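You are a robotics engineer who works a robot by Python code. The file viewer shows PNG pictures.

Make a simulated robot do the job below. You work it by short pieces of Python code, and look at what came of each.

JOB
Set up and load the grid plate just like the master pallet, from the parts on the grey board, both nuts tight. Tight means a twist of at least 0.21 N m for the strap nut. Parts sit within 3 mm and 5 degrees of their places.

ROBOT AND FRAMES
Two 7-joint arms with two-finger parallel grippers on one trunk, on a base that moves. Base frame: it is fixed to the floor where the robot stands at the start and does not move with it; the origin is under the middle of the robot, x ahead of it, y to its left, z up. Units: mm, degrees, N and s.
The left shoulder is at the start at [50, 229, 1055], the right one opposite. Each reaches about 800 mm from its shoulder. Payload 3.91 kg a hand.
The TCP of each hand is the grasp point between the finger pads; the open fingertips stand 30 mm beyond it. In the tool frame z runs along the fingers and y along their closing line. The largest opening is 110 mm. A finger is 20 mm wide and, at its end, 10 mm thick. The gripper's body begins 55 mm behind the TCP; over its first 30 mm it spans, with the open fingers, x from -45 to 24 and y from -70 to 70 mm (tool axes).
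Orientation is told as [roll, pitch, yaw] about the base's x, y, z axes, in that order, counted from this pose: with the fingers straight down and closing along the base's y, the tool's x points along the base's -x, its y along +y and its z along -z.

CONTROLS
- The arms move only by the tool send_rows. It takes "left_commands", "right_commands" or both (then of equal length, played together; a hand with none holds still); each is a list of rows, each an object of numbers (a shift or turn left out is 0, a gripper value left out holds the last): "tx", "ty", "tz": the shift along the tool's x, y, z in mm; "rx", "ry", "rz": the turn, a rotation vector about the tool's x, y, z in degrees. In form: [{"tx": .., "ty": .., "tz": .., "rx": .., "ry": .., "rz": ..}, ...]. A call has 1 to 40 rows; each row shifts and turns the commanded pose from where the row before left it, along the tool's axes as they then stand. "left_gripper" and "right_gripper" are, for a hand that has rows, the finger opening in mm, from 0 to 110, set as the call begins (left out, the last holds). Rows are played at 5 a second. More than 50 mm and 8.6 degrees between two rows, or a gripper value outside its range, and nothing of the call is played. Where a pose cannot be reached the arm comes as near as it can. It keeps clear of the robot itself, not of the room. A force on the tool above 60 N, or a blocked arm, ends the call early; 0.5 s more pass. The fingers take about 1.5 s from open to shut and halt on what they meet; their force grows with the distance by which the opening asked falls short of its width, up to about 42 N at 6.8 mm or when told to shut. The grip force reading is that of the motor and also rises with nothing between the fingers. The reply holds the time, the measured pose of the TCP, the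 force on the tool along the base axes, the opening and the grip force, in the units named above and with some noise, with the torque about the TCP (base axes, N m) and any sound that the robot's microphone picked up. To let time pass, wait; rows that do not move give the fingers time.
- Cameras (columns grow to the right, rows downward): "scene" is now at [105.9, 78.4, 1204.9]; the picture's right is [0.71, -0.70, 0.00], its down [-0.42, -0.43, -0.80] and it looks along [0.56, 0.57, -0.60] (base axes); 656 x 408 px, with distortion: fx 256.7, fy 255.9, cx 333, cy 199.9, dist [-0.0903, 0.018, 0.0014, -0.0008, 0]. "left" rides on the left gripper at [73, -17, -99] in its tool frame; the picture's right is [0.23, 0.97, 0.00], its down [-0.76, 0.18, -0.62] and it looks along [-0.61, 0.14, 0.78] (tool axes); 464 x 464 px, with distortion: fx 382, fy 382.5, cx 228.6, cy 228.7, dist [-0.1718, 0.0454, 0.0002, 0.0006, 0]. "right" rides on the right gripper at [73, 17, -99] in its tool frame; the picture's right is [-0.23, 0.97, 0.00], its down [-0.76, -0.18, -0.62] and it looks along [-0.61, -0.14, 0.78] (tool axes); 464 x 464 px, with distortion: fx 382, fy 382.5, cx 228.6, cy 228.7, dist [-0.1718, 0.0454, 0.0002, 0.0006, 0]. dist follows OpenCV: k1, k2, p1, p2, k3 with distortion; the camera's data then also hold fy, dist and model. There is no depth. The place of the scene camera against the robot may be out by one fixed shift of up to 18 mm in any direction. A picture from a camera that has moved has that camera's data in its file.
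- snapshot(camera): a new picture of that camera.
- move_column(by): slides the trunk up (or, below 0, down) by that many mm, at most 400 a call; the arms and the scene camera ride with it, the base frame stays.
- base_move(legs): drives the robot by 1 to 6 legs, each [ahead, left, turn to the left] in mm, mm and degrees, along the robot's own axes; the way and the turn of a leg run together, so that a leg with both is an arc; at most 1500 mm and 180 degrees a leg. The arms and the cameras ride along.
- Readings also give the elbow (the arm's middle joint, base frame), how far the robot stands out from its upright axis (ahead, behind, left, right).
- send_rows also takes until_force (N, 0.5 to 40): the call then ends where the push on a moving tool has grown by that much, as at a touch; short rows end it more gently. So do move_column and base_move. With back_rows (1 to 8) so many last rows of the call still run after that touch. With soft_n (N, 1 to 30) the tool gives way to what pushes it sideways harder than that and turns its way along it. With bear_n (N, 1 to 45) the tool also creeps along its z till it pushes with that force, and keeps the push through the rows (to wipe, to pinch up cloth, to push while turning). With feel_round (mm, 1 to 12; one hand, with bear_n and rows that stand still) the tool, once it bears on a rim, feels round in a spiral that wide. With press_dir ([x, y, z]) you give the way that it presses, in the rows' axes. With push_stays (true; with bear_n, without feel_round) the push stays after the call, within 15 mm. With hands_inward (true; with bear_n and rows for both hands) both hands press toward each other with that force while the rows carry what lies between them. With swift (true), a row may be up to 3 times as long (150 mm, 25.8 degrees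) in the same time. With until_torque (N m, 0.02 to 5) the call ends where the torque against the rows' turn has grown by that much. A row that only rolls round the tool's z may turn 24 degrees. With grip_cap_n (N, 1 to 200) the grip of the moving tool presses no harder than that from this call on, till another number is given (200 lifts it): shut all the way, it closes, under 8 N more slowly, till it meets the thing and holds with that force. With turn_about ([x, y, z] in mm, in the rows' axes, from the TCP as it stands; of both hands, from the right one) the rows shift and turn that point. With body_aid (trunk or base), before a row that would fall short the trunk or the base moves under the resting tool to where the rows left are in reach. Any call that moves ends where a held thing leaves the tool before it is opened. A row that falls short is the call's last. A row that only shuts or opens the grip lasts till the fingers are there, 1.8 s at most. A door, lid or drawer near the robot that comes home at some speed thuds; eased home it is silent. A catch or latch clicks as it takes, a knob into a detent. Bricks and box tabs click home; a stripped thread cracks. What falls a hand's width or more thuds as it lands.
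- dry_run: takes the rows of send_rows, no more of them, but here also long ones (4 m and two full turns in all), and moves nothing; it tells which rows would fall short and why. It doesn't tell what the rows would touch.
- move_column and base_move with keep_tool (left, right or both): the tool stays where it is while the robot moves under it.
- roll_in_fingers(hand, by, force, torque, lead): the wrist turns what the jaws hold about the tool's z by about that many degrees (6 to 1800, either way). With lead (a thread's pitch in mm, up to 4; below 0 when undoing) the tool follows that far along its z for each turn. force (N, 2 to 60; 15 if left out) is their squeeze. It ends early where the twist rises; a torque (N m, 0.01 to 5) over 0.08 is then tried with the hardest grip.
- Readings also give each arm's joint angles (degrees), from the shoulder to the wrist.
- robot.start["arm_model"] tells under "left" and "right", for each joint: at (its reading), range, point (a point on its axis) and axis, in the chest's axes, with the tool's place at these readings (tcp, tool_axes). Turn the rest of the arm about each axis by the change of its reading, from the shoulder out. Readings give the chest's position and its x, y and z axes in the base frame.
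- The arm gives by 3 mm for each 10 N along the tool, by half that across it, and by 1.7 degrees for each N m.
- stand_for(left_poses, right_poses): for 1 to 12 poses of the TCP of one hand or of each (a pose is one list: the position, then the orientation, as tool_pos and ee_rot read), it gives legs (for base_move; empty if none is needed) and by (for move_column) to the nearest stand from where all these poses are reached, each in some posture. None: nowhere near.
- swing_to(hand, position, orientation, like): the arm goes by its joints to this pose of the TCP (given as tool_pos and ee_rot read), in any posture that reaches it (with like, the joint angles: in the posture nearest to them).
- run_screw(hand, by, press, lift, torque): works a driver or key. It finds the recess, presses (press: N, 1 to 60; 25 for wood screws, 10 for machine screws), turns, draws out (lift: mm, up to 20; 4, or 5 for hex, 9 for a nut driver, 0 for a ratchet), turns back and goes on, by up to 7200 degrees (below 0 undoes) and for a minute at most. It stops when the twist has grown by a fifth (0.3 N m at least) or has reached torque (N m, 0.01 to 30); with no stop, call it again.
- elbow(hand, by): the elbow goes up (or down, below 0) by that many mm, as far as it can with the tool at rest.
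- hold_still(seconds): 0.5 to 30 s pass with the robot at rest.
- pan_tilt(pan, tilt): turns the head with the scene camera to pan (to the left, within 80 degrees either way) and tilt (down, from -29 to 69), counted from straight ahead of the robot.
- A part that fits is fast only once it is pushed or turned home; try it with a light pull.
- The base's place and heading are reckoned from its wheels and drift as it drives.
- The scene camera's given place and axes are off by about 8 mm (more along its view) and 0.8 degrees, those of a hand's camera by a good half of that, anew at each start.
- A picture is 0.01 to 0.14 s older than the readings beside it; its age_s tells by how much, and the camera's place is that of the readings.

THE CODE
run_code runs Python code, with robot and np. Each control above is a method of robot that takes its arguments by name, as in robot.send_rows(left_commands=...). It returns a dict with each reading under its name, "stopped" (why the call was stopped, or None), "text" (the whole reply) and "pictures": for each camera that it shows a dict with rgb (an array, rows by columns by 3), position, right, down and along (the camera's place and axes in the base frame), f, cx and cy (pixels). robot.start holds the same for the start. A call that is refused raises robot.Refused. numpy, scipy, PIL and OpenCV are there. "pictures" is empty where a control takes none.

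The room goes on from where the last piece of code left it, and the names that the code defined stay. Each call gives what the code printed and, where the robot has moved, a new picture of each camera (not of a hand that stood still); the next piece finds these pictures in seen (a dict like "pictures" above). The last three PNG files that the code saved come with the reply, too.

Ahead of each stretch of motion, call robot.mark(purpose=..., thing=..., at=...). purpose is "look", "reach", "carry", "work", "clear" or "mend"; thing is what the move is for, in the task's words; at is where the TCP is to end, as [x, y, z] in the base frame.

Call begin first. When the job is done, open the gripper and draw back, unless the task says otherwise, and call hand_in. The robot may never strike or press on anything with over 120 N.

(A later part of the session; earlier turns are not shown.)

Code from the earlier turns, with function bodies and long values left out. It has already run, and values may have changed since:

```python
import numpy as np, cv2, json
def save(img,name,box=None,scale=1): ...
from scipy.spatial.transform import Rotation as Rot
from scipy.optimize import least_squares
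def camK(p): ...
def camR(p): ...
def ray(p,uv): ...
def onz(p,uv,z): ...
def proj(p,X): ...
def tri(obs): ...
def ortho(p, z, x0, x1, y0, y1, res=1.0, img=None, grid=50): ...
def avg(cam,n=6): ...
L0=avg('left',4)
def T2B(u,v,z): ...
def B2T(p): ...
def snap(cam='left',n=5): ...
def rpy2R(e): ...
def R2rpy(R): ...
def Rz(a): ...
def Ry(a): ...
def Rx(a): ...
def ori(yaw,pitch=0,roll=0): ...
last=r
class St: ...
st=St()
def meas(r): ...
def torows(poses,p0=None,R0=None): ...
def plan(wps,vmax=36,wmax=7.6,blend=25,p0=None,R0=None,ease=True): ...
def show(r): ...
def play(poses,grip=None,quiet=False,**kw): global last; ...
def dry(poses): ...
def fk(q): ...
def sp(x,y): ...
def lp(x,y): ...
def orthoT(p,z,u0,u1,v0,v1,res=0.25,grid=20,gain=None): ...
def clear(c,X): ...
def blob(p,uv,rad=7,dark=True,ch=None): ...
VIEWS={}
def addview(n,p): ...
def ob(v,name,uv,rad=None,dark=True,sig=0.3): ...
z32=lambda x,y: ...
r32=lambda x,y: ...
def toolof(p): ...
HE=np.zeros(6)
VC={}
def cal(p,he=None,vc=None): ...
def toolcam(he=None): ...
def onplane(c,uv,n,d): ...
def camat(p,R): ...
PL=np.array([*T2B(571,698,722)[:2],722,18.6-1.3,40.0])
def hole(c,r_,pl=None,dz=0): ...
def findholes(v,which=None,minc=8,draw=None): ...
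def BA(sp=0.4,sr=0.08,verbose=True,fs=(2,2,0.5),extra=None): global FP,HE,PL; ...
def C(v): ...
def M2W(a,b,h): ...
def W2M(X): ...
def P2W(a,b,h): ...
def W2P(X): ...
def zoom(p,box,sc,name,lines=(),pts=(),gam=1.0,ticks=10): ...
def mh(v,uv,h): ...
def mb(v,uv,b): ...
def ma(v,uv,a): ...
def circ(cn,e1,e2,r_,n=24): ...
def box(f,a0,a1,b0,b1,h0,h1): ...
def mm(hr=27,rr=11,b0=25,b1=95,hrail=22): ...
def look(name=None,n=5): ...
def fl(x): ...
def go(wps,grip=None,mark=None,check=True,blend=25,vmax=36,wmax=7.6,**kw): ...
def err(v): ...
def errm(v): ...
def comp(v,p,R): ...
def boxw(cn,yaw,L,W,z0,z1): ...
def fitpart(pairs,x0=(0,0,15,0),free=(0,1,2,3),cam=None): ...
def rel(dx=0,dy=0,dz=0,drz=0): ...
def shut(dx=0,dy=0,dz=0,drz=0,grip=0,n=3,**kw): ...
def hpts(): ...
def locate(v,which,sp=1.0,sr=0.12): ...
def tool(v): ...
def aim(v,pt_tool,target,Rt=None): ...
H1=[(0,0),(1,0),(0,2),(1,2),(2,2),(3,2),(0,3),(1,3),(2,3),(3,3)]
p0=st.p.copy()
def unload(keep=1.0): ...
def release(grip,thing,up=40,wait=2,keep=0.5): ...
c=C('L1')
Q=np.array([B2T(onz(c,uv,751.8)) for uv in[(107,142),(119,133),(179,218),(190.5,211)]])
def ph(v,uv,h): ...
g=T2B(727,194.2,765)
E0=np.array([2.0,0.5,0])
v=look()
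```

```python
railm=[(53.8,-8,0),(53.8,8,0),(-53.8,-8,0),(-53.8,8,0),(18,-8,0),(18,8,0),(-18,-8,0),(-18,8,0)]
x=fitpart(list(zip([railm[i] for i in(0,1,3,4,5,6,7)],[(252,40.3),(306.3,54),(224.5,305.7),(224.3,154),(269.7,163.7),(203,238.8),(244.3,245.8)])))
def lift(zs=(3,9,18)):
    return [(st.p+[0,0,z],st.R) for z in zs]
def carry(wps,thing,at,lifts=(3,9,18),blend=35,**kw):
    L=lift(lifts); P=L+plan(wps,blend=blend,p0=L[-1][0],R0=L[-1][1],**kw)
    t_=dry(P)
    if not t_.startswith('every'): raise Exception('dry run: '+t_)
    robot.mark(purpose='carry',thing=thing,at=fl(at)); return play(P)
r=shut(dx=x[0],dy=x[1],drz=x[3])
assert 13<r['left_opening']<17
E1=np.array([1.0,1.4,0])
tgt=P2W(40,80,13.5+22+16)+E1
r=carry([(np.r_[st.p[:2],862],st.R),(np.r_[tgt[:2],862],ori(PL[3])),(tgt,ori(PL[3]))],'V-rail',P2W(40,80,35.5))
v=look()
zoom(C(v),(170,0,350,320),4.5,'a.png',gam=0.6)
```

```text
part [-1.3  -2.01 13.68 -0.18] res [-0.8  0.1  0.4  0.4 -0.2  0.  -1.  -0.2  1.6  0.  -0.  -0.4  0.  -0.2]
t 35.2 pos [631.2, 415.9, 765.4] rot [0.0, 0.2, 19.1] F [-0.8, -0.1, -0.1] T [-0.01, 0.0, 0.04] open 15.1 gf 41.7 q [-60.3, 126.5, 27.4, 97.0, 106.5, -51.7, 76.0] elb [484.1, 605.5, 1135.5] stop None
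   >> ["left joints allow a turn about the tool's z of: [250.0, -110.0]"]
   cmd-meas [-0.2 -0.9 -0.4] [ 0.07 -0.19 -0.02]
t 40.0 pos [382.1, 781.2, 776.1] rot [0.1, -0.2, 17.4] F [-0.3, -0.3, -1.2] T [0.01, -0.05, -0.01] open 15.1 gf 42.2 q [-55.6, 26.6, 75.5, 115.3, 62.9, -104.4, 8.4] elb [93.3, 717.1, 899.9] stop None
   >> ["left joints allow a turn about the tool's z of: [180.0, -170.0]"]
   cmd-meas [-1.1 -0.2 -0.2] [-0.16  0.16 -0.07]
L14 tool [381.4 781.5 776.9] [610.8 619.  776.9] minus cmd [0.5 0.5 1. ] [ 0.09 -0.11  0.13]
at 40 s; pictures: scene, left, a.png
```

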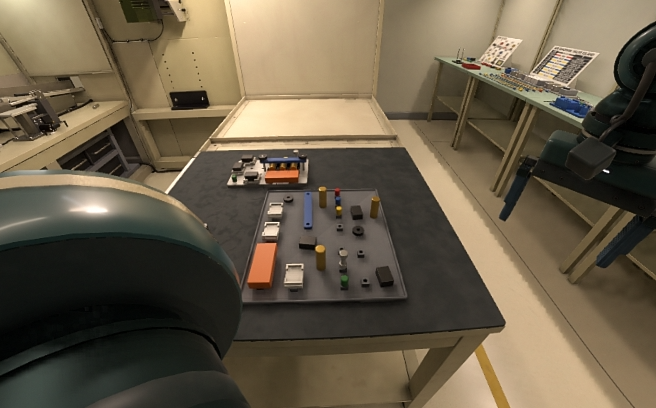

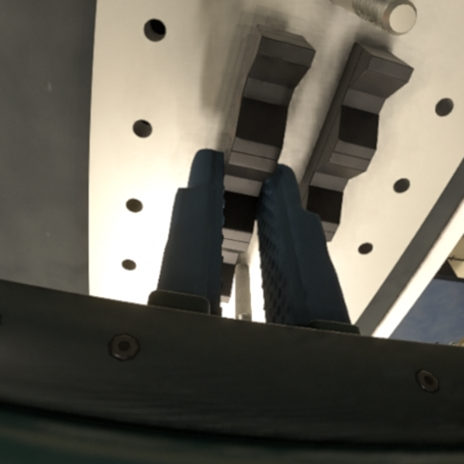

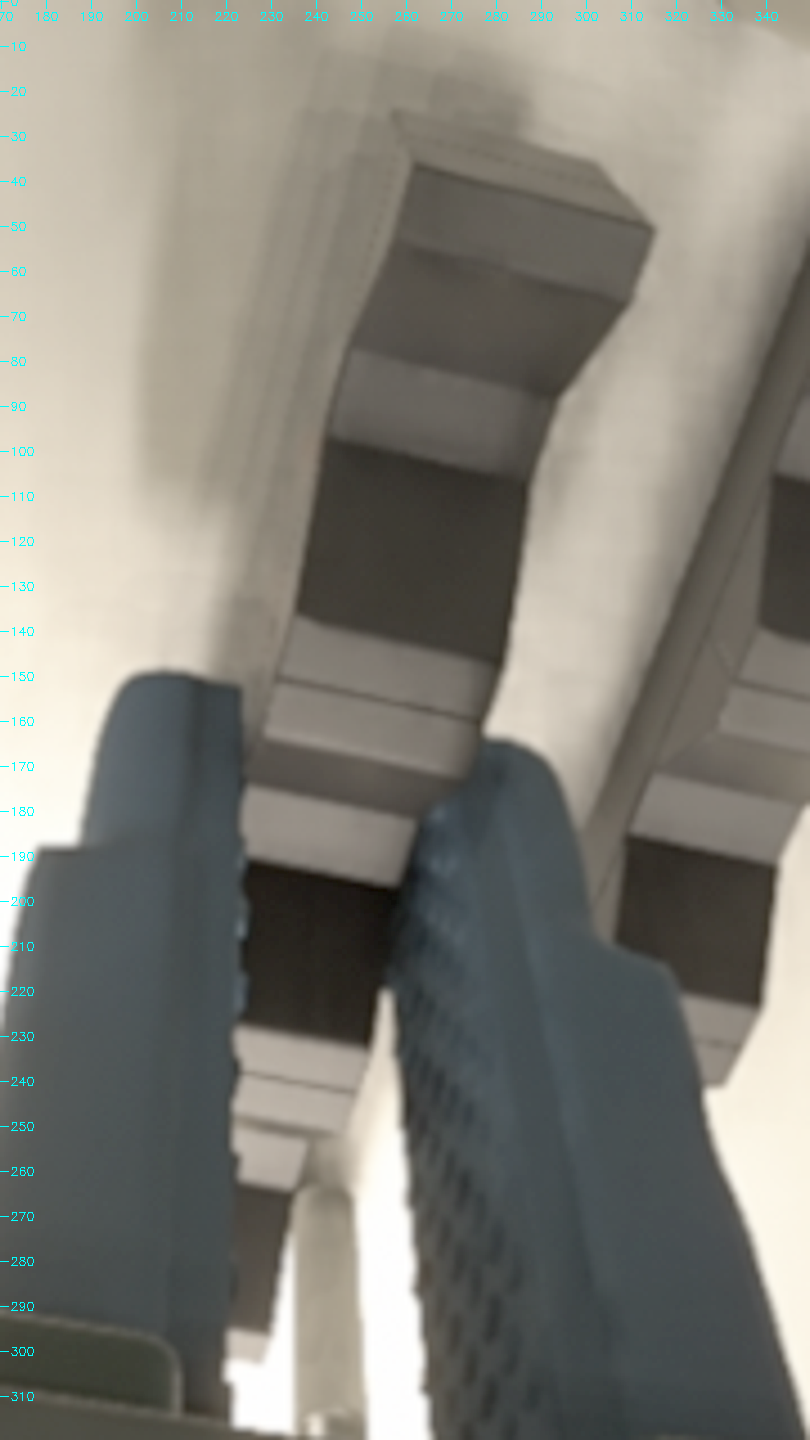

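```python
H2=[(0,3),(1,3),(2,3),(3,3),(0,0),(1,0),(2,0)]
t,R=locate('L14',H2)
hp=fitpart(list(zip([railm[i] for i in(0,1,3,4,5,7)],[(261,35.5),(315.3,50.3),(228.3,302.5),(231.3,150.3),(277.7,160.3),(249,243)])),x0=(0,0,14,0))
def pegs(v,hp,offs,hgt):
    t,R=tool(v); return np.array([W2P(t+R@(Rz(hp[3])@np.array([o[0],o[1],hgt])+hp[:3])) for o in offs])
print(pegs('L14',hp,[(40,0),(-40,0)],22))
pt=np.array([hp[0],hp[1],hp[2]+22])
q=aim('L14',pt,P2W(40,80,13),ori(PL[3])@Rz(-hp[3]))
r=play([q,q])
v=look(); locate(v,H2); pg=pegs(v,hp,[(40,0),(-40,0)],22); print(pg)
def insert(v,pt,a,b,over=4,force=14,step=2.5):
    q=aim(v,pt,P2W(a,b,-over)); p0=st.p.copy(); D=q[0]-p0; n=int(np.ceil(abs(D[2])/step))
    return play([(p0+D*[1,1,f],st.R) for f in np.linspace(0,1,n+1)[1:]],until_force=force)
if np.abs(pg.mean(0)[:2]-[40,80]).max()<1.0:
    r=insert(v,pt,40,80)
    v=look(); locate(v,H2); print(pegs(v,hp,[(40,0),(-40,0)],22))
```

```text
L14 7 holes; corr [-0.33  0.57 -0.92  0.02  0.02  0.07] maxres px 0.1 | tool in plate [41.81 77.96 51.54] rpy [ 0.07 -0.12  0.2 ]
part [ 0.33 -0.22 14.17  0.29] res [-0.3  0.3  0.4  0.4 -0.2  0.6 -0.9 -0.6  0.5 -0.2  0.5 -0.5]
[[ 1.55 78.08 15.29]
 [81.55 78.2  15.45]]
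t 40.7 pos [380.1, 780.1, 773.7] rot [0.1, -0.2, 17.4] F [-1.3, 0.6, -0.9] T [0.0, 0.01, -0.03] open 15.1 gf 41.7 q [-55.6, 26.0, 75.3, 115.7, 62.7, -104.1, 8.4] elb [92.3, 718.9, 898.5] stop None
   >> ["left joints allow a turn about the tool's z of: [180.0, -170.0]"]
   cmd-meas [ 0.  -1.3 -0.1] [-0.26  0.25  0.02]
L15 tool [379.1 780.7 775.2] [608.3 619.  775.2] minus cmd [-1.   1.9  1.7] [ 0.22 -0.23 -0.01]
L15 7 holes; corr [-0.25 -0.48 -1.5  -0.03  0.02  0.12] maxres px 0.1 | tool in plate [39.1  79.08 49.3 ] rpy [ 0.05 -0.13  0.21]
[[-1.15 79.21 13.03]
 [78.85 79.33 13.22]]
at 41 s; pictures: scene
```

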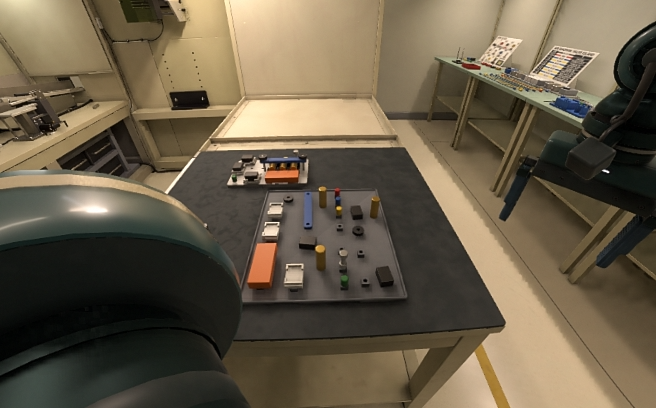

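```python
r=insert('L15',pt,40,80)
v=look(); locate(v,H2); print(pegs(v,hp,[(40,0),(-40,0)],22))
```

```text
t 42.4 pos [381.5, 778.8, 761.0] rot [0.4, 0.0, 17.4] F [1.4, 3.3, 7.3] T [0.07, 0.08, 0.08] open 15.1 gf 42.5 q [-55.0, 25.6, 72.9, 115.0, 61.0, -102.5, 8.4] elb [94.2, 715.5, 893.2] stop None
   >> ["left joints allow a turn about the tool's z of: [180.0, -170.0]"]
   cmd-meas [-0.1 -0.4 -4.6] [-0.49 -0.03  0.02]
L16 tool [379.5 779.2 761.5] [608.2 617.4 761.5] minus cmd [-2.   0.8  5.1] [ 0.47 -0.04  0.16]
L16 6 holes; corr [ 0.55 -0.14 -0.79  0.    0.01  0.04] maxres px 0.075 | tool in plate [39.87 80.5  36.27] rpy [ 0.37 -0.05  0.3 ]
[[-0.43 80.49  0.06]
 [79.57 80.49  0.13]]
at 42 s; pictures: scene, left
```

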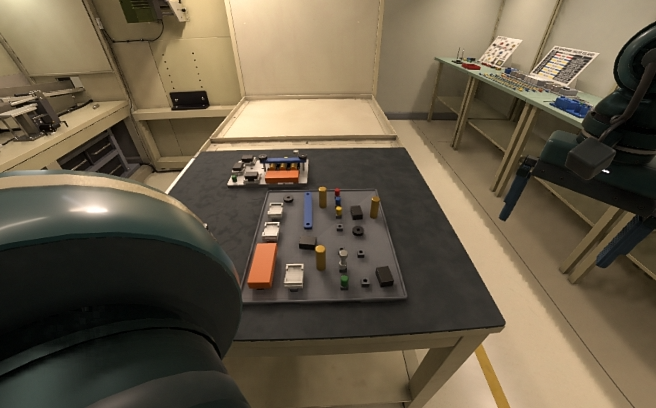

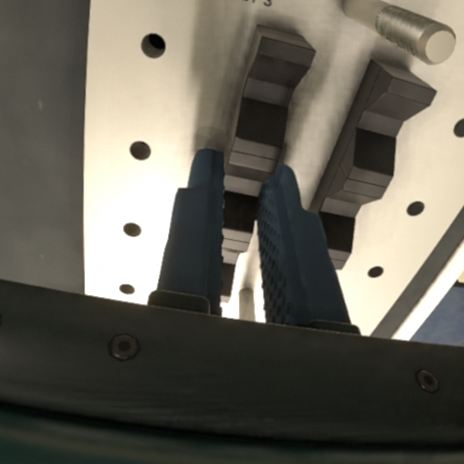

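```python
r=release(26,'V-rail',up=45)
c0=cal(L0)
zoom(c0,(270,180,340,290),11,'a.png',gam=0.6,ticks=5)
S3=snap('scene',12)
zoom(S3,(240,235,310,300),14,'b.png',gam=0.6,ticks=5)
```

```text
t 44.8 pos [380.3, 780.2, 804.9] rot [0.0, -0.1, 17.4] F [0.5, 0.0, -0.3] T [-0.02, 0.02, -0.05] open 26.1 gf 0.1 q [-56.6, 27.7, 80.0, 117.6, 66.1, -108.6, 10.1] elb [98.4, 721.4, 903.9] stop None
   >> ["left joints allow a turn about the tool's z of: [180.0, -160.0]"]
   cmd-meas [ 1.1 -1.8  0.6] [-0.14  0.19  0.02]
at 45 s; pictures: scene, left, a.png, b.png
```

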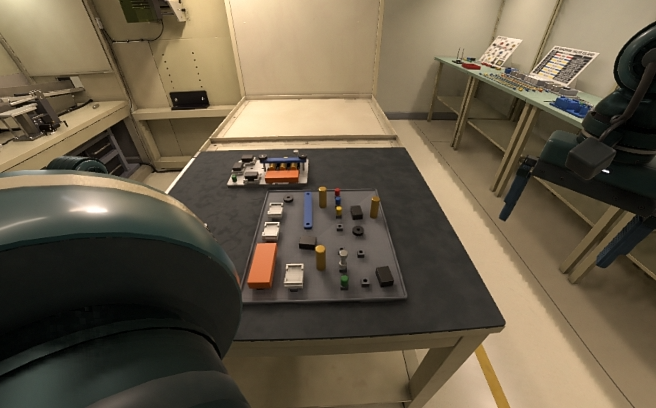

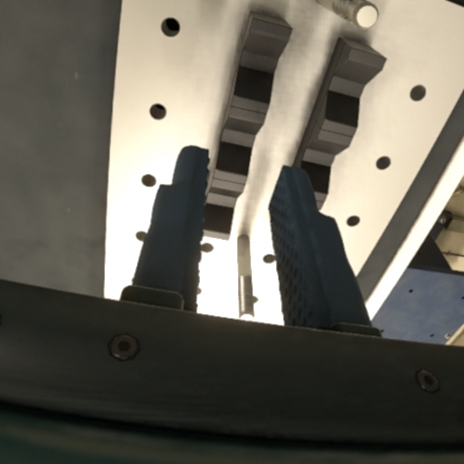

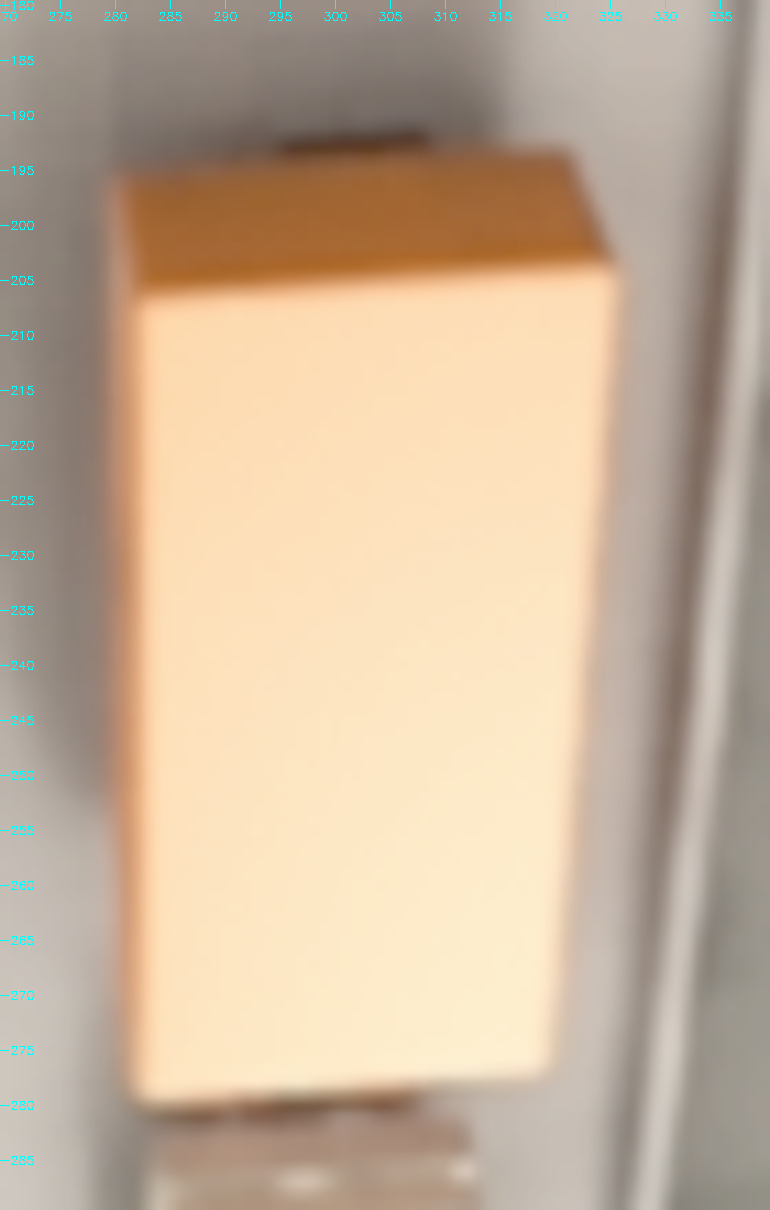

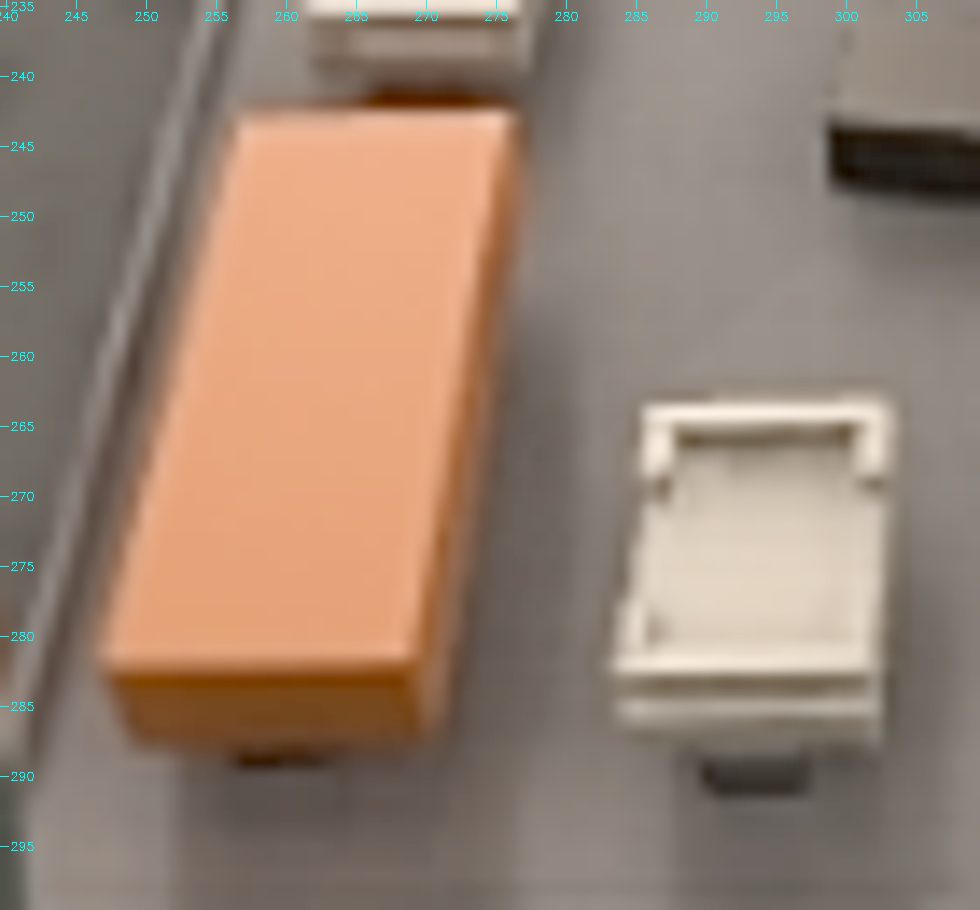

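```python
for z in (751,753):
    F=np.array([B2T(onz(c0,uv,z)) for uv in[(282,206.5),(325.8,203.6),(319.5,277.3),(281.7,280)]]); print(F,F.mean(0))
print('bottom',[B2T(onz(c0,uv,731)) for uv in[(279.5,195.5),(321.5,193)]])
print('holder',[B2T(onz(c0,uv,718)) for uv in[(294.3,192.3),(308.3,191.3)]])
F=np.array([B2T(onz(S3,uv,753)) for uv in[(246.5,281.7),(269.3,281.7),(276.3,242.5),(256.5,242.7)]]); print(F,F.mean(0))
print('holder',[B2T(onz(S3,uv,718)) for uv in[(256,289.5),(263.7,289.3)]])
F=np.array([B2T(onz(S3,uv,745)) for uv in[(283.3,282.7),(302.3,282.7)]]); print(F,F.mean(0))
print('holder',[B2T(onz(S3,uv,718)) for uv in[(289.7,291.5),(297.4,291.5)]])
c=C('L1'); print([B2T(onz(c,z32(*uv),753)) for uv in[(845,180),(998,78)]])
```

```text
[[585.85 342.19 751.  ]
 [586.43 387.47 751.  ]
 [694.12 386.3  751.  ]
 [693.79 340.55 751.  ]] [640.05 364.13 751.  ]
[[584.43 341.99 753.  ]
 [585.   387.   753.  ]
 [692.03 385.83 753.  ]
 [691.7  340.37 753.  ]] [638.29 363.8  753.  ]
bottom [array([585.45, 341.7 , 731.  ]), array([586.38, 386.85, 731.  ])]
holder [array([591.43, 359.33, 718.  ]), array([591.52, 374.88, 718.  ])]
[[601.83 411.1  753.  ]
 [601.22 363.24 753.  ]
 [712.91 364.28 753.  ]
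 [713.28 412.34 753.  ]] [657.31 387.74 753.  ]
holder [array([606.2 , 398.73, 718.  ]), array([606.5 , 381.89, 718.  ])]
[[603.88 335.42 745.  ]
 [603.04 295.44 745.  ]] [603.46 315.43 745.  ]
holder [array([600.06, 324.5 , 718.  ]), array([599.71, 307.86, 718.  ])]
[array([690.28, 346.47, 753.  ]), array([689.49, 391.29, 753.  ])]
at 45 s; pictures: none, as the robot has not moved
```

```python
g=T2B(636.3,368.9,775)
r=go([(st.p+[0,0,40],st.R),(g+E0+[0,0,65],ori(18.9)),(g+E0+[0,0,22],ori(18.9)),(g+E0,ori(18.9))],grip=58,blend=35,mark=('reach','orange fence',g))
v=look()
zoom(C(v),(130,0,400,330),4,'a.png',lines=boxw(g,18.9,107.6,45,730,752)[1:2])
```

```text
t 47.5 pos [487.1, 554.6, 774.9] rot [0.1, 0.0, 18.7] F [0.1, 0.6, -0.2] T [-0.02, 0.0, 0.03] open 58.0 gf 0.0 q [-47.9, 62.8, 40.1, 128.8, 69.3, -92.9, 66.5] elb [270.2, 764.8, 957.6] stop None
   >> ["left joints allow a turn about the tool's z of: [240.0, -110.0]"]
   cmd-meas [ 0.3 -1.5  0.1] [-0.09 -0.03  0.2 ]
L17 tool [486.1 555.1 774.4] [637.8 371.  774.4] minus cmd [-1.3  2.  -0.6] [ 0.1  -0.06 -0.27]
at 47 s; pictures: scene, left, a.png
```

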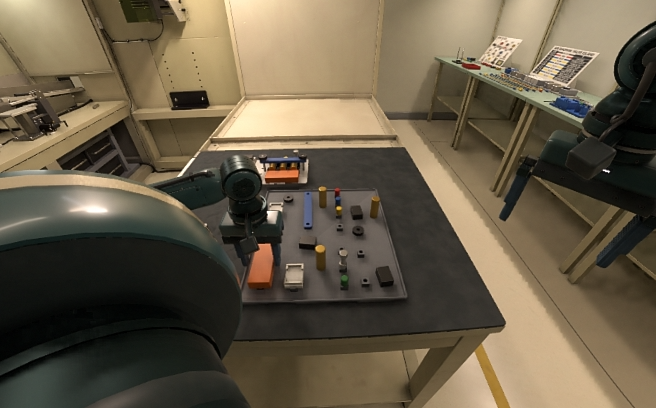

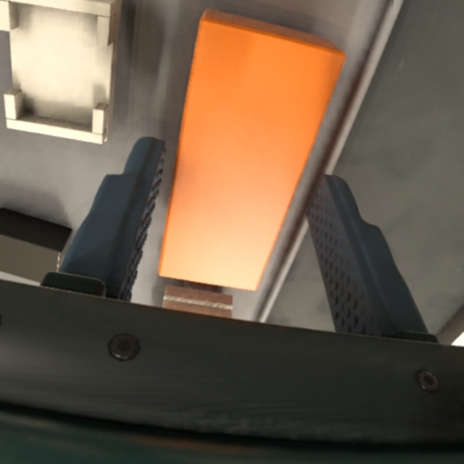

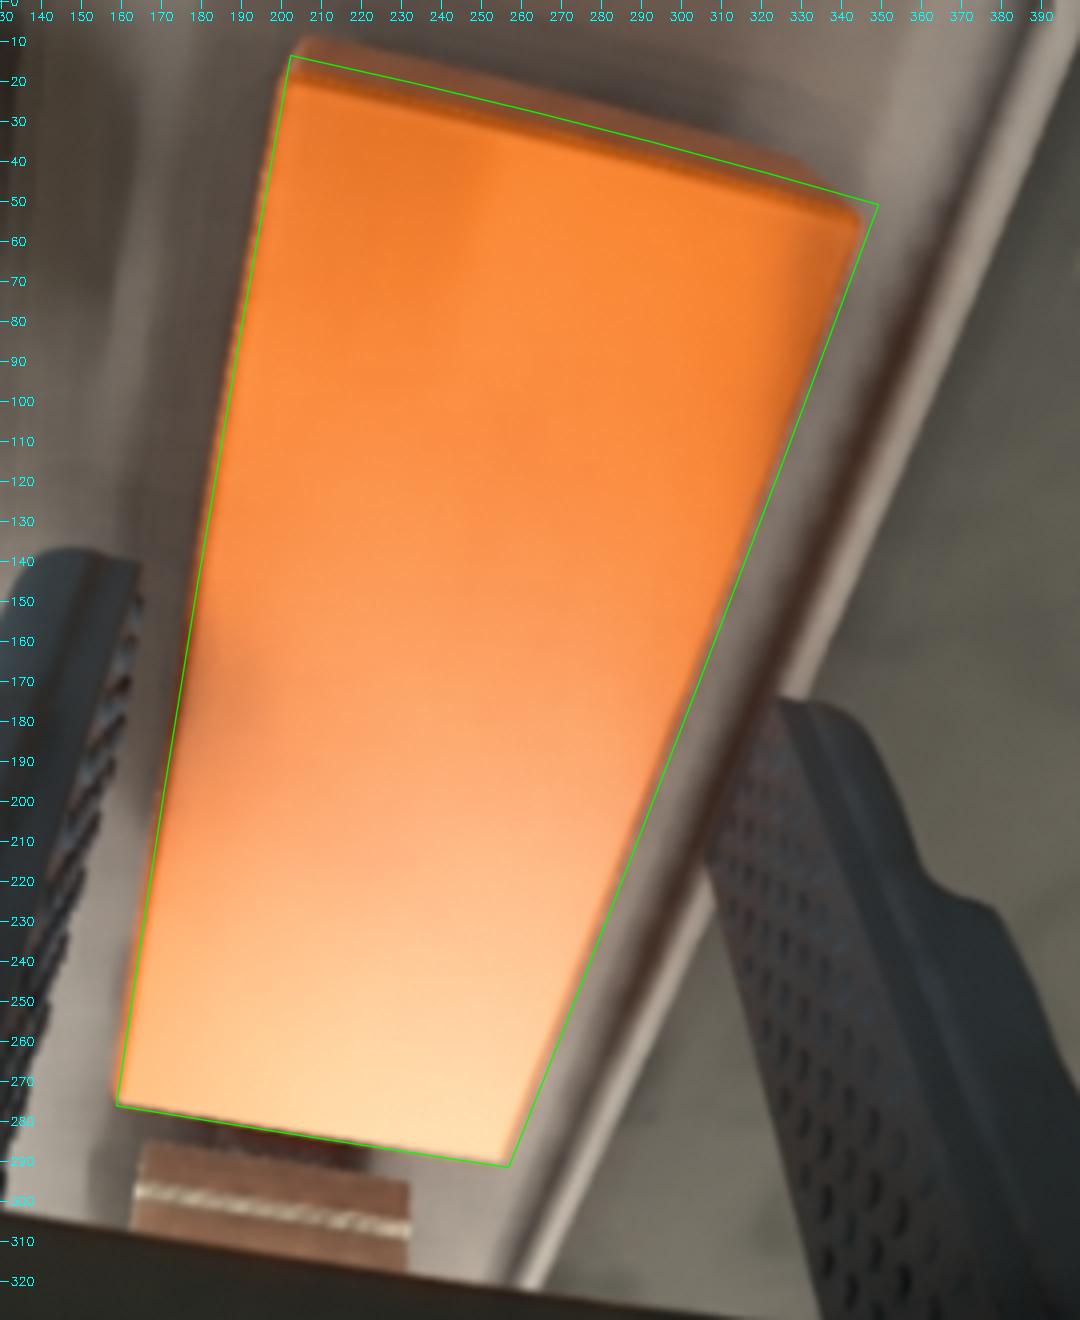

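```python
fm=[(53.7,-22.5,0),(53.7,22.5,0),(-53.7,22.5,0),(-53.7,-22.5,0)]
x=fitpart(list(zip(fm,[(200.3,19.3),(345,56.3),(255.3,290),(158,275)])),x0=(0,0,23,0))
tc=toolcam()
print([onplane(tc,uv,[0,0,1],x[2]+22).round(1) for uv in[(206,8.5),(330,39)]])
```

```text
part [-0.48 -2.34 24.72 -0.19] res [ 0.7  0.1 -0.6 -0.7 -0.5  0.6  0.3  0.2]
[array([ 53.6, -24.8,  46.7]), array([54.1, 20.1, 46.7])]
at 47 s; pictures: none, as the robot has not moved
```

```python
r=shut(dx=x[0],dy=x[1],dz=2.0,drz=x[3],n=4)
assert 42<r['left_opening']<46.5
tgt=P2W(40,3,23+22+17)+np.array([0.3,0.3,0])
r=carry([(np.r_[st.p[:2],850],st.R),(np.r_[tgt[:2],850],ori(PL[3])),(tgt,ori(PL[3]))],'orange fence',P2W(40,3,50))
v=look()
zoom(C(v),(0,0,400,330),3.5,'a.png',pts=hpts())
S4=snap('scene',12)
zoom(S4,(240,215,310,300),12,'b.png',gam=0.6,ticks=5)
```

```text
t 48.5 pos [487.8, 552.5, 772.0] rot [0.1, 0.1, 19.1] F [0.1, 0.3, 1.5] T [-0.01, -0.02, 0.02] open 45.2 gf 42.1 q [-47.4, 63.4, 39.0, 128.7, 69.1, -92.4, 67.7] elb [274.3, 765.7, 959.2] stop None
   >> ["left joints allow a turn about the tool's z of: [240.0, -110.0]"]
   cmd-meas [ 0.8 -1.5  1. ] [-0.06 -0.13 -0.01]
t 52.3 pos [357.6, 855.2, 788.6] rot [-0.1, -0.1, 17.3] F [-0.2, 0.7, -1.1] T [-0.02, 0.01, 0.0] open 45.2 gf 42.1 q [-59.9, 27.8, 83.0, 102.6, 65.5, -102.7, -4.6] elb [92.0, 729.3, 919.0] stop None
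   >> ["left joints allow a turn about the tool's z of: [170.0, -180.0]"]
   cmd-meas [-0.2 -1.8 -2.2] [0.07 0.13 0.03]
L18 tool [356.7 854.9 787.6] [610.8 696.5 787.6] minus cmd [-0.6  1.6  1.2] [-0.11  0.04 -0.13]
at 52 s; pictures: scene, left, a.png, b.png
```

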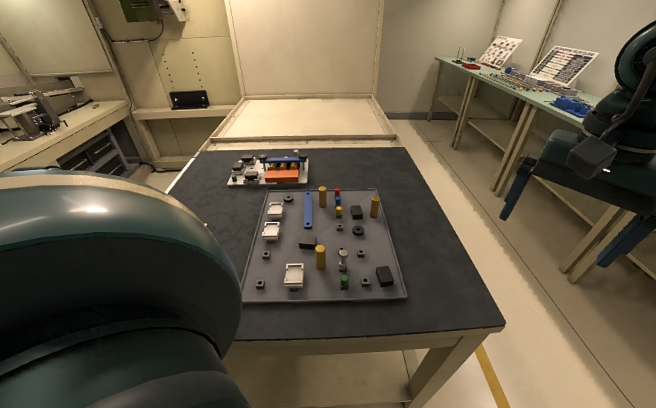

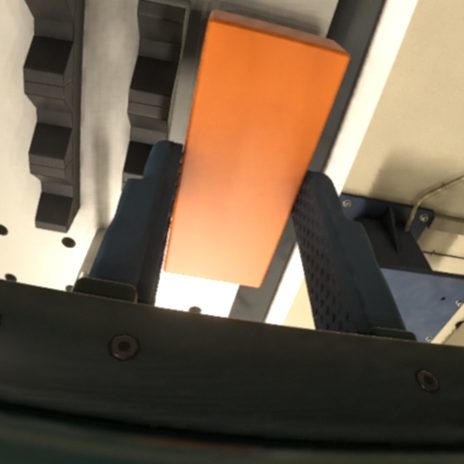

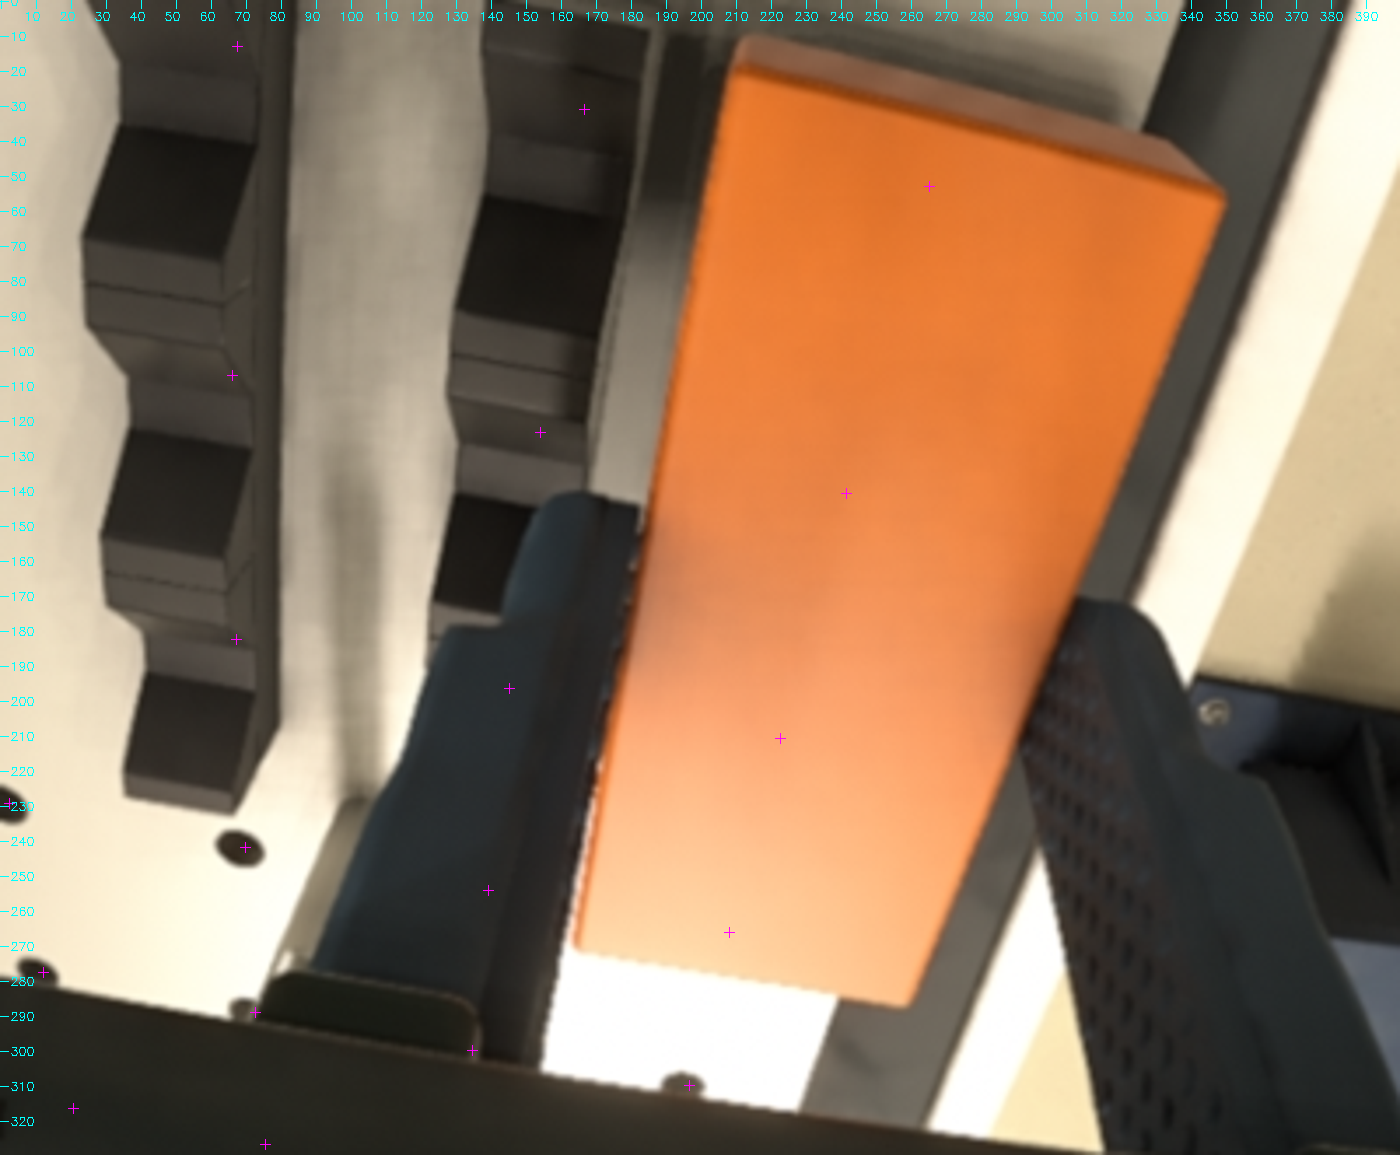

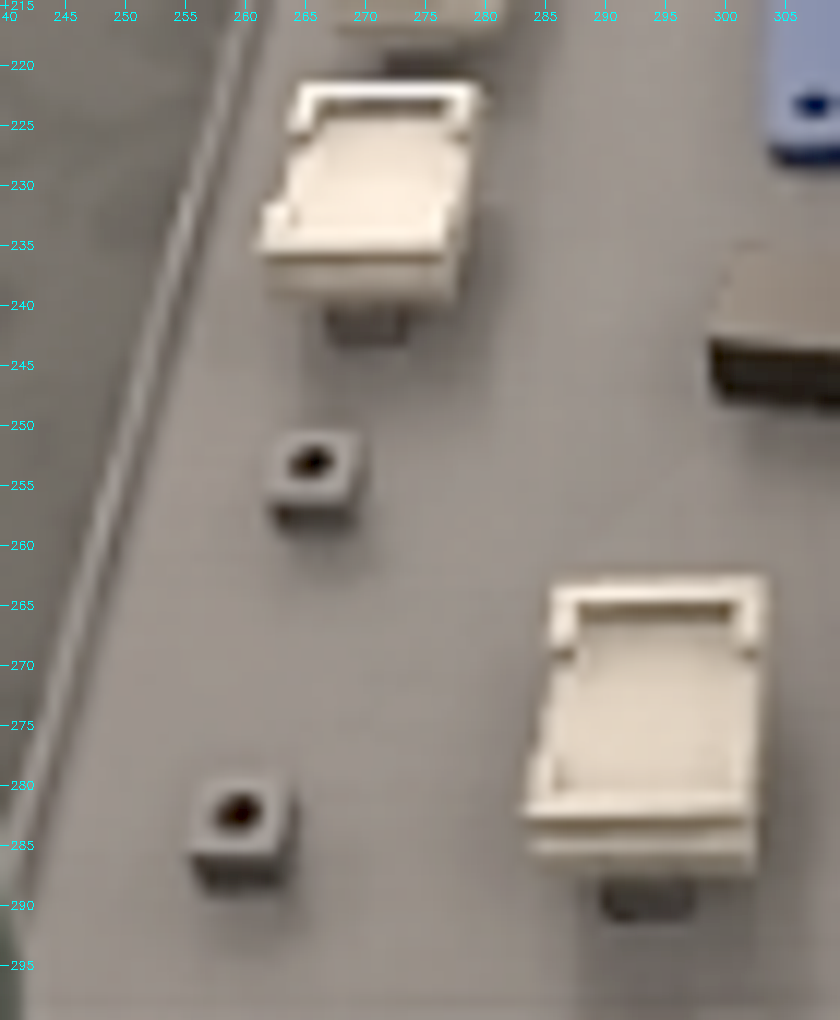

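```python
def locate2(v,which,man,sp=1.0,sr=0.12):
    hs=findholes(v,which) if which else []; p=VIEWS[v]
    X=np.array([hole(a,b) for a,b,_ in hs]+[P2W(*m[0]) for m in man]); uv=np.array([h[2] for h in hs]+[m[1] for m in man]); sg=np.array([0.25]*len(hs)+[m[2] if len(m)>2 else 0.7 for m in man])[:,None]
    o=least_squares(lambda x:np.r_[((proj(cal(p,HE,x),X)-uv)/sg).ravel(),x[:3]/sp,x[3:]/sr],np.zeros(6),loss='soft_l1',f_scale=2)
    VC[v]=o.x; t,R=tool(v); p['pts']=(X,uv)
    print(v,len(hs),'holes; corr',o.x.round(2),'res px',(o.fun[:-6].reshape(-1,2)*sg).ravel().round(1),'| tool in plate',W2P(t).round(2),'rpy',(R2rpy(R)-[0,0,PL[3]]).round(2))
    return t,R
man=[((160,0,0),(194.7,309.7),0.5),((93.8,88,22),(35,227)),((93.8,72,22),(67,232.5)),((22,88,22),(24,80.7)),((22,72,22),(63.5,86)),((58,88,22),(29.5,163.5)),((58,72,22),(64.5,168.5)),((22,48,22),(128.5,101)),((120,120,0),(1,229.5),1.)]
locate2('L18',[(3,2)],man)
fobs=[(208.7,19.7),(349.7,57),(259.3,287.3),(163.3,271)]
hp=fitpart(list(zip(fm,fobs)),x0=(0,0,23,0))
def fit6(M,uv,x0,prior=None):
    tc=toolcam(); M=np.array(M,float); uv=np.array(uv,float)
    f=lambda x:np.r_[(proj(tc,M@Rot.from_rotvec(np.radians(x[3:])).as_matrix().T+x[:3])-uv).ravel()/0.5,(x-x0)/np.array(prior if prior is not None else [50,50,50,0.5,10,10])]
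    o=least_squares(f,np.array(x0,float)); print('part6',o.x.round(2),(o.fun[:-6]*0.5).round(1)); return o.x
fit6(fm,fobs,[0,0,23,0,0,0]); fit6(fm,[(200.3,19.3),(345,56.3),(255.3,290),(158,275)],[0,0,23,0,0,0])
print(pegs('L18',hp,[(40,2.9),(-40,2.9)],22))
print('holder holes',[B2T(onz(S4,blob(S4,uv,3),731)) for uv in[(259.4,282.3),(265.5,253)]])
```

```text
L18 1 holes; corr [-0.73  0.5   0.14  0.    0.04  0.14] res px [ 0.  -0.2  0.1  0.1  0.4  0.6  0.5  1.1 -0.4 -0.3  0.7  1.1 -0.5 -0.6  0.5  0.9 -1.7 -2.6 -0.1 -0.2] | tool in plate [39.72  0.43 63.29] rpy [-0.08  0.11  0.01]
part [-0.57 -0.1  27.38  0.02] res [ 0.8  0.2 -0.6 -0.8 -0.7  0.   0.3  0.8]
part6 [-0.43 -0.22 26.77 -0.37  0.75 -0.08] [ 0.   0.3  0.2 -0.4 -0.7 -0.2  0.3  0.3]
part6 [-0.33 -2.43 24.11  0.07  0.73 -0.25] [-0.   0.3  0.2 -0.3 -0.5  0.2  0.3 -0.1]
[[ 0.2  -2.31 13.98]
 [80.2  -2.3  13.83]]
holder holes [array([615.14, 390.35, 731.  ]), array([698.37, 391.58, 731.  ])]
at 52 s; pictures: none, as the robot has not moved
```

```python
def gray(p): return cv2.cvtColor(p['rgb'],cv2.COLOR_RGB2GRAY).astype(np.float32)
def track(vn,vo,Xs,hw=7,sr=8):
    """find plate/board points of view vo again in view vn (patch warped on the horizontal plane of each point)"""
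    co,cn=C(vo),cal(VIEWS[vn]); go_,gn=gray(VIEWS[vo]),gray(VIEWS[vn]); out=[]
    for X in Xs:
        X=np.array(X,float); un=proj(cn,X)
        if not(hw+2<un[0]<461-hw and hw+2<un[1]<461-hw): continue
        yy,xx=np.mgrid[-hw:hw+1,-hw:hw+1]
        W=onz(cn,np.c_[xx.ravel()+un[0],yy.ravel()+un[1]],X[2]); uo=proj(co,W).astype(np.float32)
        T=cv2.remap(go_,uo[:,0].reshape(xx.shape),uo[:,1].reshape(xx.shape),cv2.INTER_CUBIC,borderMode=cv2.BORDER_REPLICATE)
        n=2*(hw+sr)+1; S=cv2.getRectSubPix(gn,(n,n),(float(un[0]),float(un[1])))
        m=cv2.matchTemplate(S,T,cv2.TM_CCOEFF_NORMED); _,mx,_,(ix,iy)=cv2.minMaxLoc(m)
        if mx<0.85 or ix in(0,2*sr) or iy in(0,2*sr): continue
        A=m[iy-1:iy+2,ix-1:ix+2]; gx=(A[1,2]-A[1,0])/2; gy=(A[2,1]-A[0,1])/2
        Hh=np.array([[A[1,2]+A[1,0]-2*A[1,1],(A[2,2]+A[0,0]-A[0,2]-A[2,0])/4],[0,A[2,1]+A[0,1]-2*A[1,1]]]); Hh[1,0]=Hh[0,1]
        dlt=np.clip(-np.linalg.solve(Hh-1e-6*np.eye(2),[gx,gy]),-1,1)
        out.append((X,un+[ix-sr,iy-sr]+dlt,mx))
    return out
def relocate(vn,vo,which,pts):
    tr=track(vn,vo,[P2W(*q) for q in pts]); return locate2(vn,which,[(W2P(X),uv,0.4) for X,uv,_ in tr])
RP=[(93.8,88,22),(93.8,72,22),(22,88,22),(22,72,22),(58,88,22),(58,72,22),(22,48,22),(16.5,48,22),(16.5,88,22),(52.5,88,22),(160,0,0)]
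pt=np.array([hp[0],hp[1]+2.9,hp[2]+22])
q=aim('L18',pt,P2W(40,0,12.5),ori(PL[3])@Rz(-hp[3]))
r=play([q,q])
v=look(); relocate(v,'L18',[(3,2)],RP); pg=pegs(v,hp,[(40,2.9),(-40,2.9)],22); print(pg)
zoom(C(v),(140,0,360,300),4,'a.png',lines=[[tool(v)[0]+tool(v)[1]@(Rz(hp[3])@np.array(m)+hp[:3]) for m in fm+fm[:1]]])
```

```text
t 52.8 pos [357.3, 851.9, 785.3] rot [0.0, -0.1, 17.2] F [0.4, -0.6, -1.5] T [0.02, 0.02, -0.02] open 45.2 gf 41.7 q [-59.7, 27.4, 82.7, 103.3, 65.3, -102.7, -4.2] elb [90.6, 728.6, 918.2] stop None
   >> ["left joints allow a turn about the tool's z of: [170.0, -180.0]"]
   cmd-meas [ 0.5 -0.9 -0.3] [0.07 0.01 0.14]
L19 tool [355.8 851.8 786.5] [608.9 693.8 786.5] minus cmd [-2.   0.8  1.5] [-0.05  0.01  0.05]
L19 1 holes; corr [ 0.02  0.26 -0.15  0.01 -0.08  0.03] res px [ 0.2  0.5 -0.1 -0.3  0.3  0.1  0.   3.  -0.4 -2.7  0.1 -0.1  0.  -0.2  0.1 -0.  -0.  -0.1 -0.  -0.1 -0.4 -0.1] | tool in plate [38.54  3.56 61.93] rpy [ 0.03 -0.16  0.09]
[[-0.75  0.78 12.44]
 [79.25  0.68 12.66]]
at 53 s; pictures: scene, left, a.png
```

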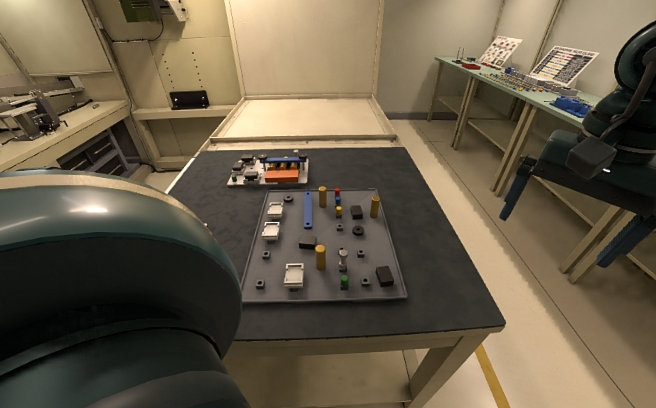

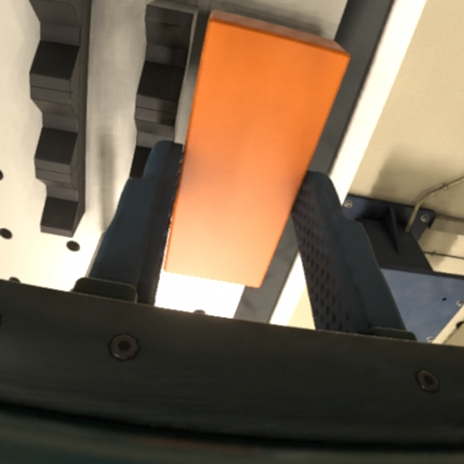

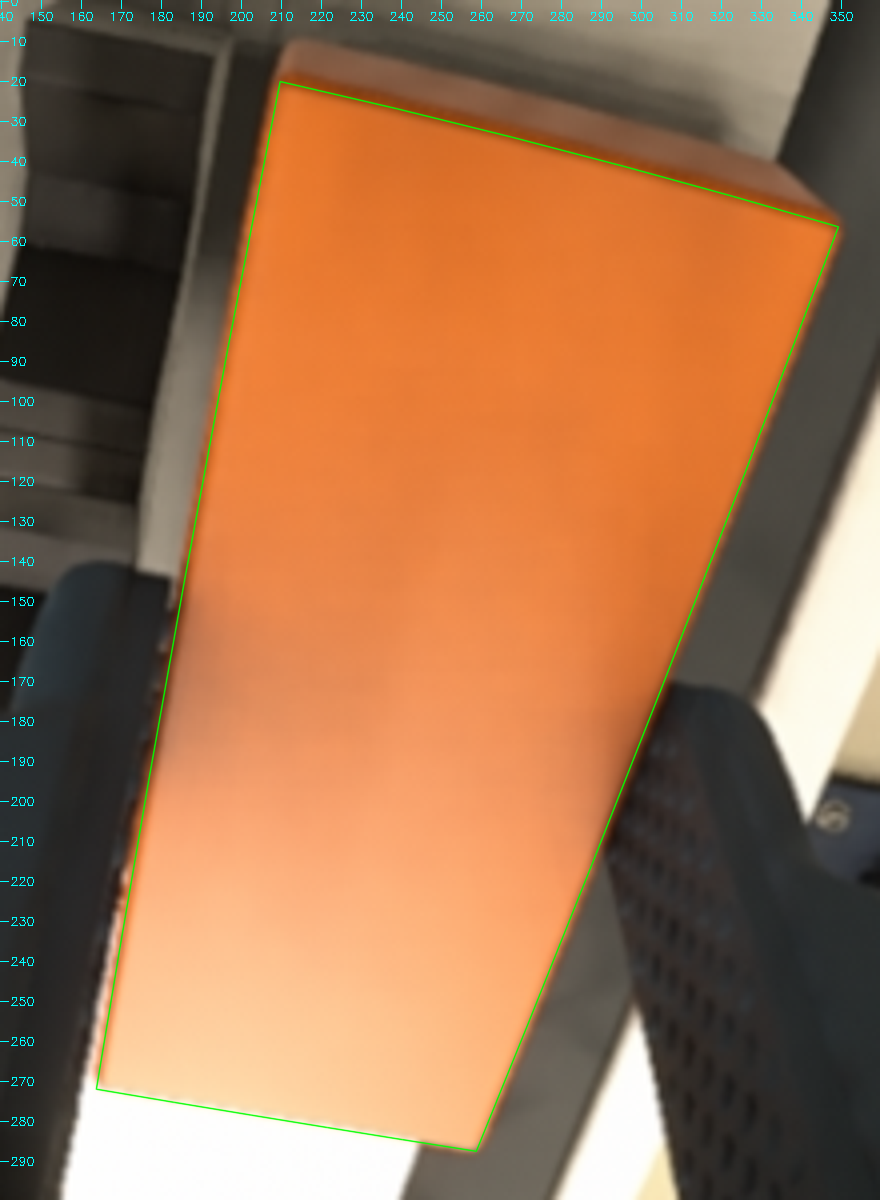

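```python
r=insert('L19',pt,40,0,over=0.5,force=7,step=2)
v=look(); relocate(v,'L19',[(3,2)],RP); pg=pegs(v,hp,[(40,2.9),(-40,2.9)],22); print(pg)
zoom(C(v),(0,0,360,320),3.5,'a.png',lines=[[tool(v)[0]+tool(v)[1]@(Rz(hp[3])@np.array(m)+hp[:3]) for m in fm+fm[:1]]])
```

```text
t 54.6 pos [358.2, 852.7, 772.9] rot [0.0, 0.0, 17.3] F [0.3, -0.1, -0.8] T [0.03, 0.0, 0.0] open 45.2 gf 41.9 q [-58.9, 27.2, 80.7, 102.4, 64.1, -101.0, -4.7] elb [92.8, 724.4, 911.8] stop None
   >> ["left joints allow a turn about the tool's z of: [170.0, -180.0]"]
   cmd-meas [ 0.1 -0.8 -0.9] [ 0.1  -0.08  0.04]
L20 tool [357.2 853.6 773.7] [610.8 695.1 773.7] minus cmd [-1.   1.7  1.7] [-0.01  0.    0.04]
L20 0 holes; corr [-0.51 -0.75 -0.33  0.11 -0.03 -0.04] res px [ 0.6  0.1 -0.8  2.  -0.1 -4.   0.2 -1.7  0.2  0.2 -0.2  0.3 -0.3  0.   0.1  0.3  0.3 -0.1] | tool in plate [39.63  3.12 48.89] rpy [ 0.17 -0.16  0.  ]
[[ 0.34  0.16 -0.59]
 [80.34  0.18 -0.36]]
at 55 s; pictures: scene, left, a.png
```

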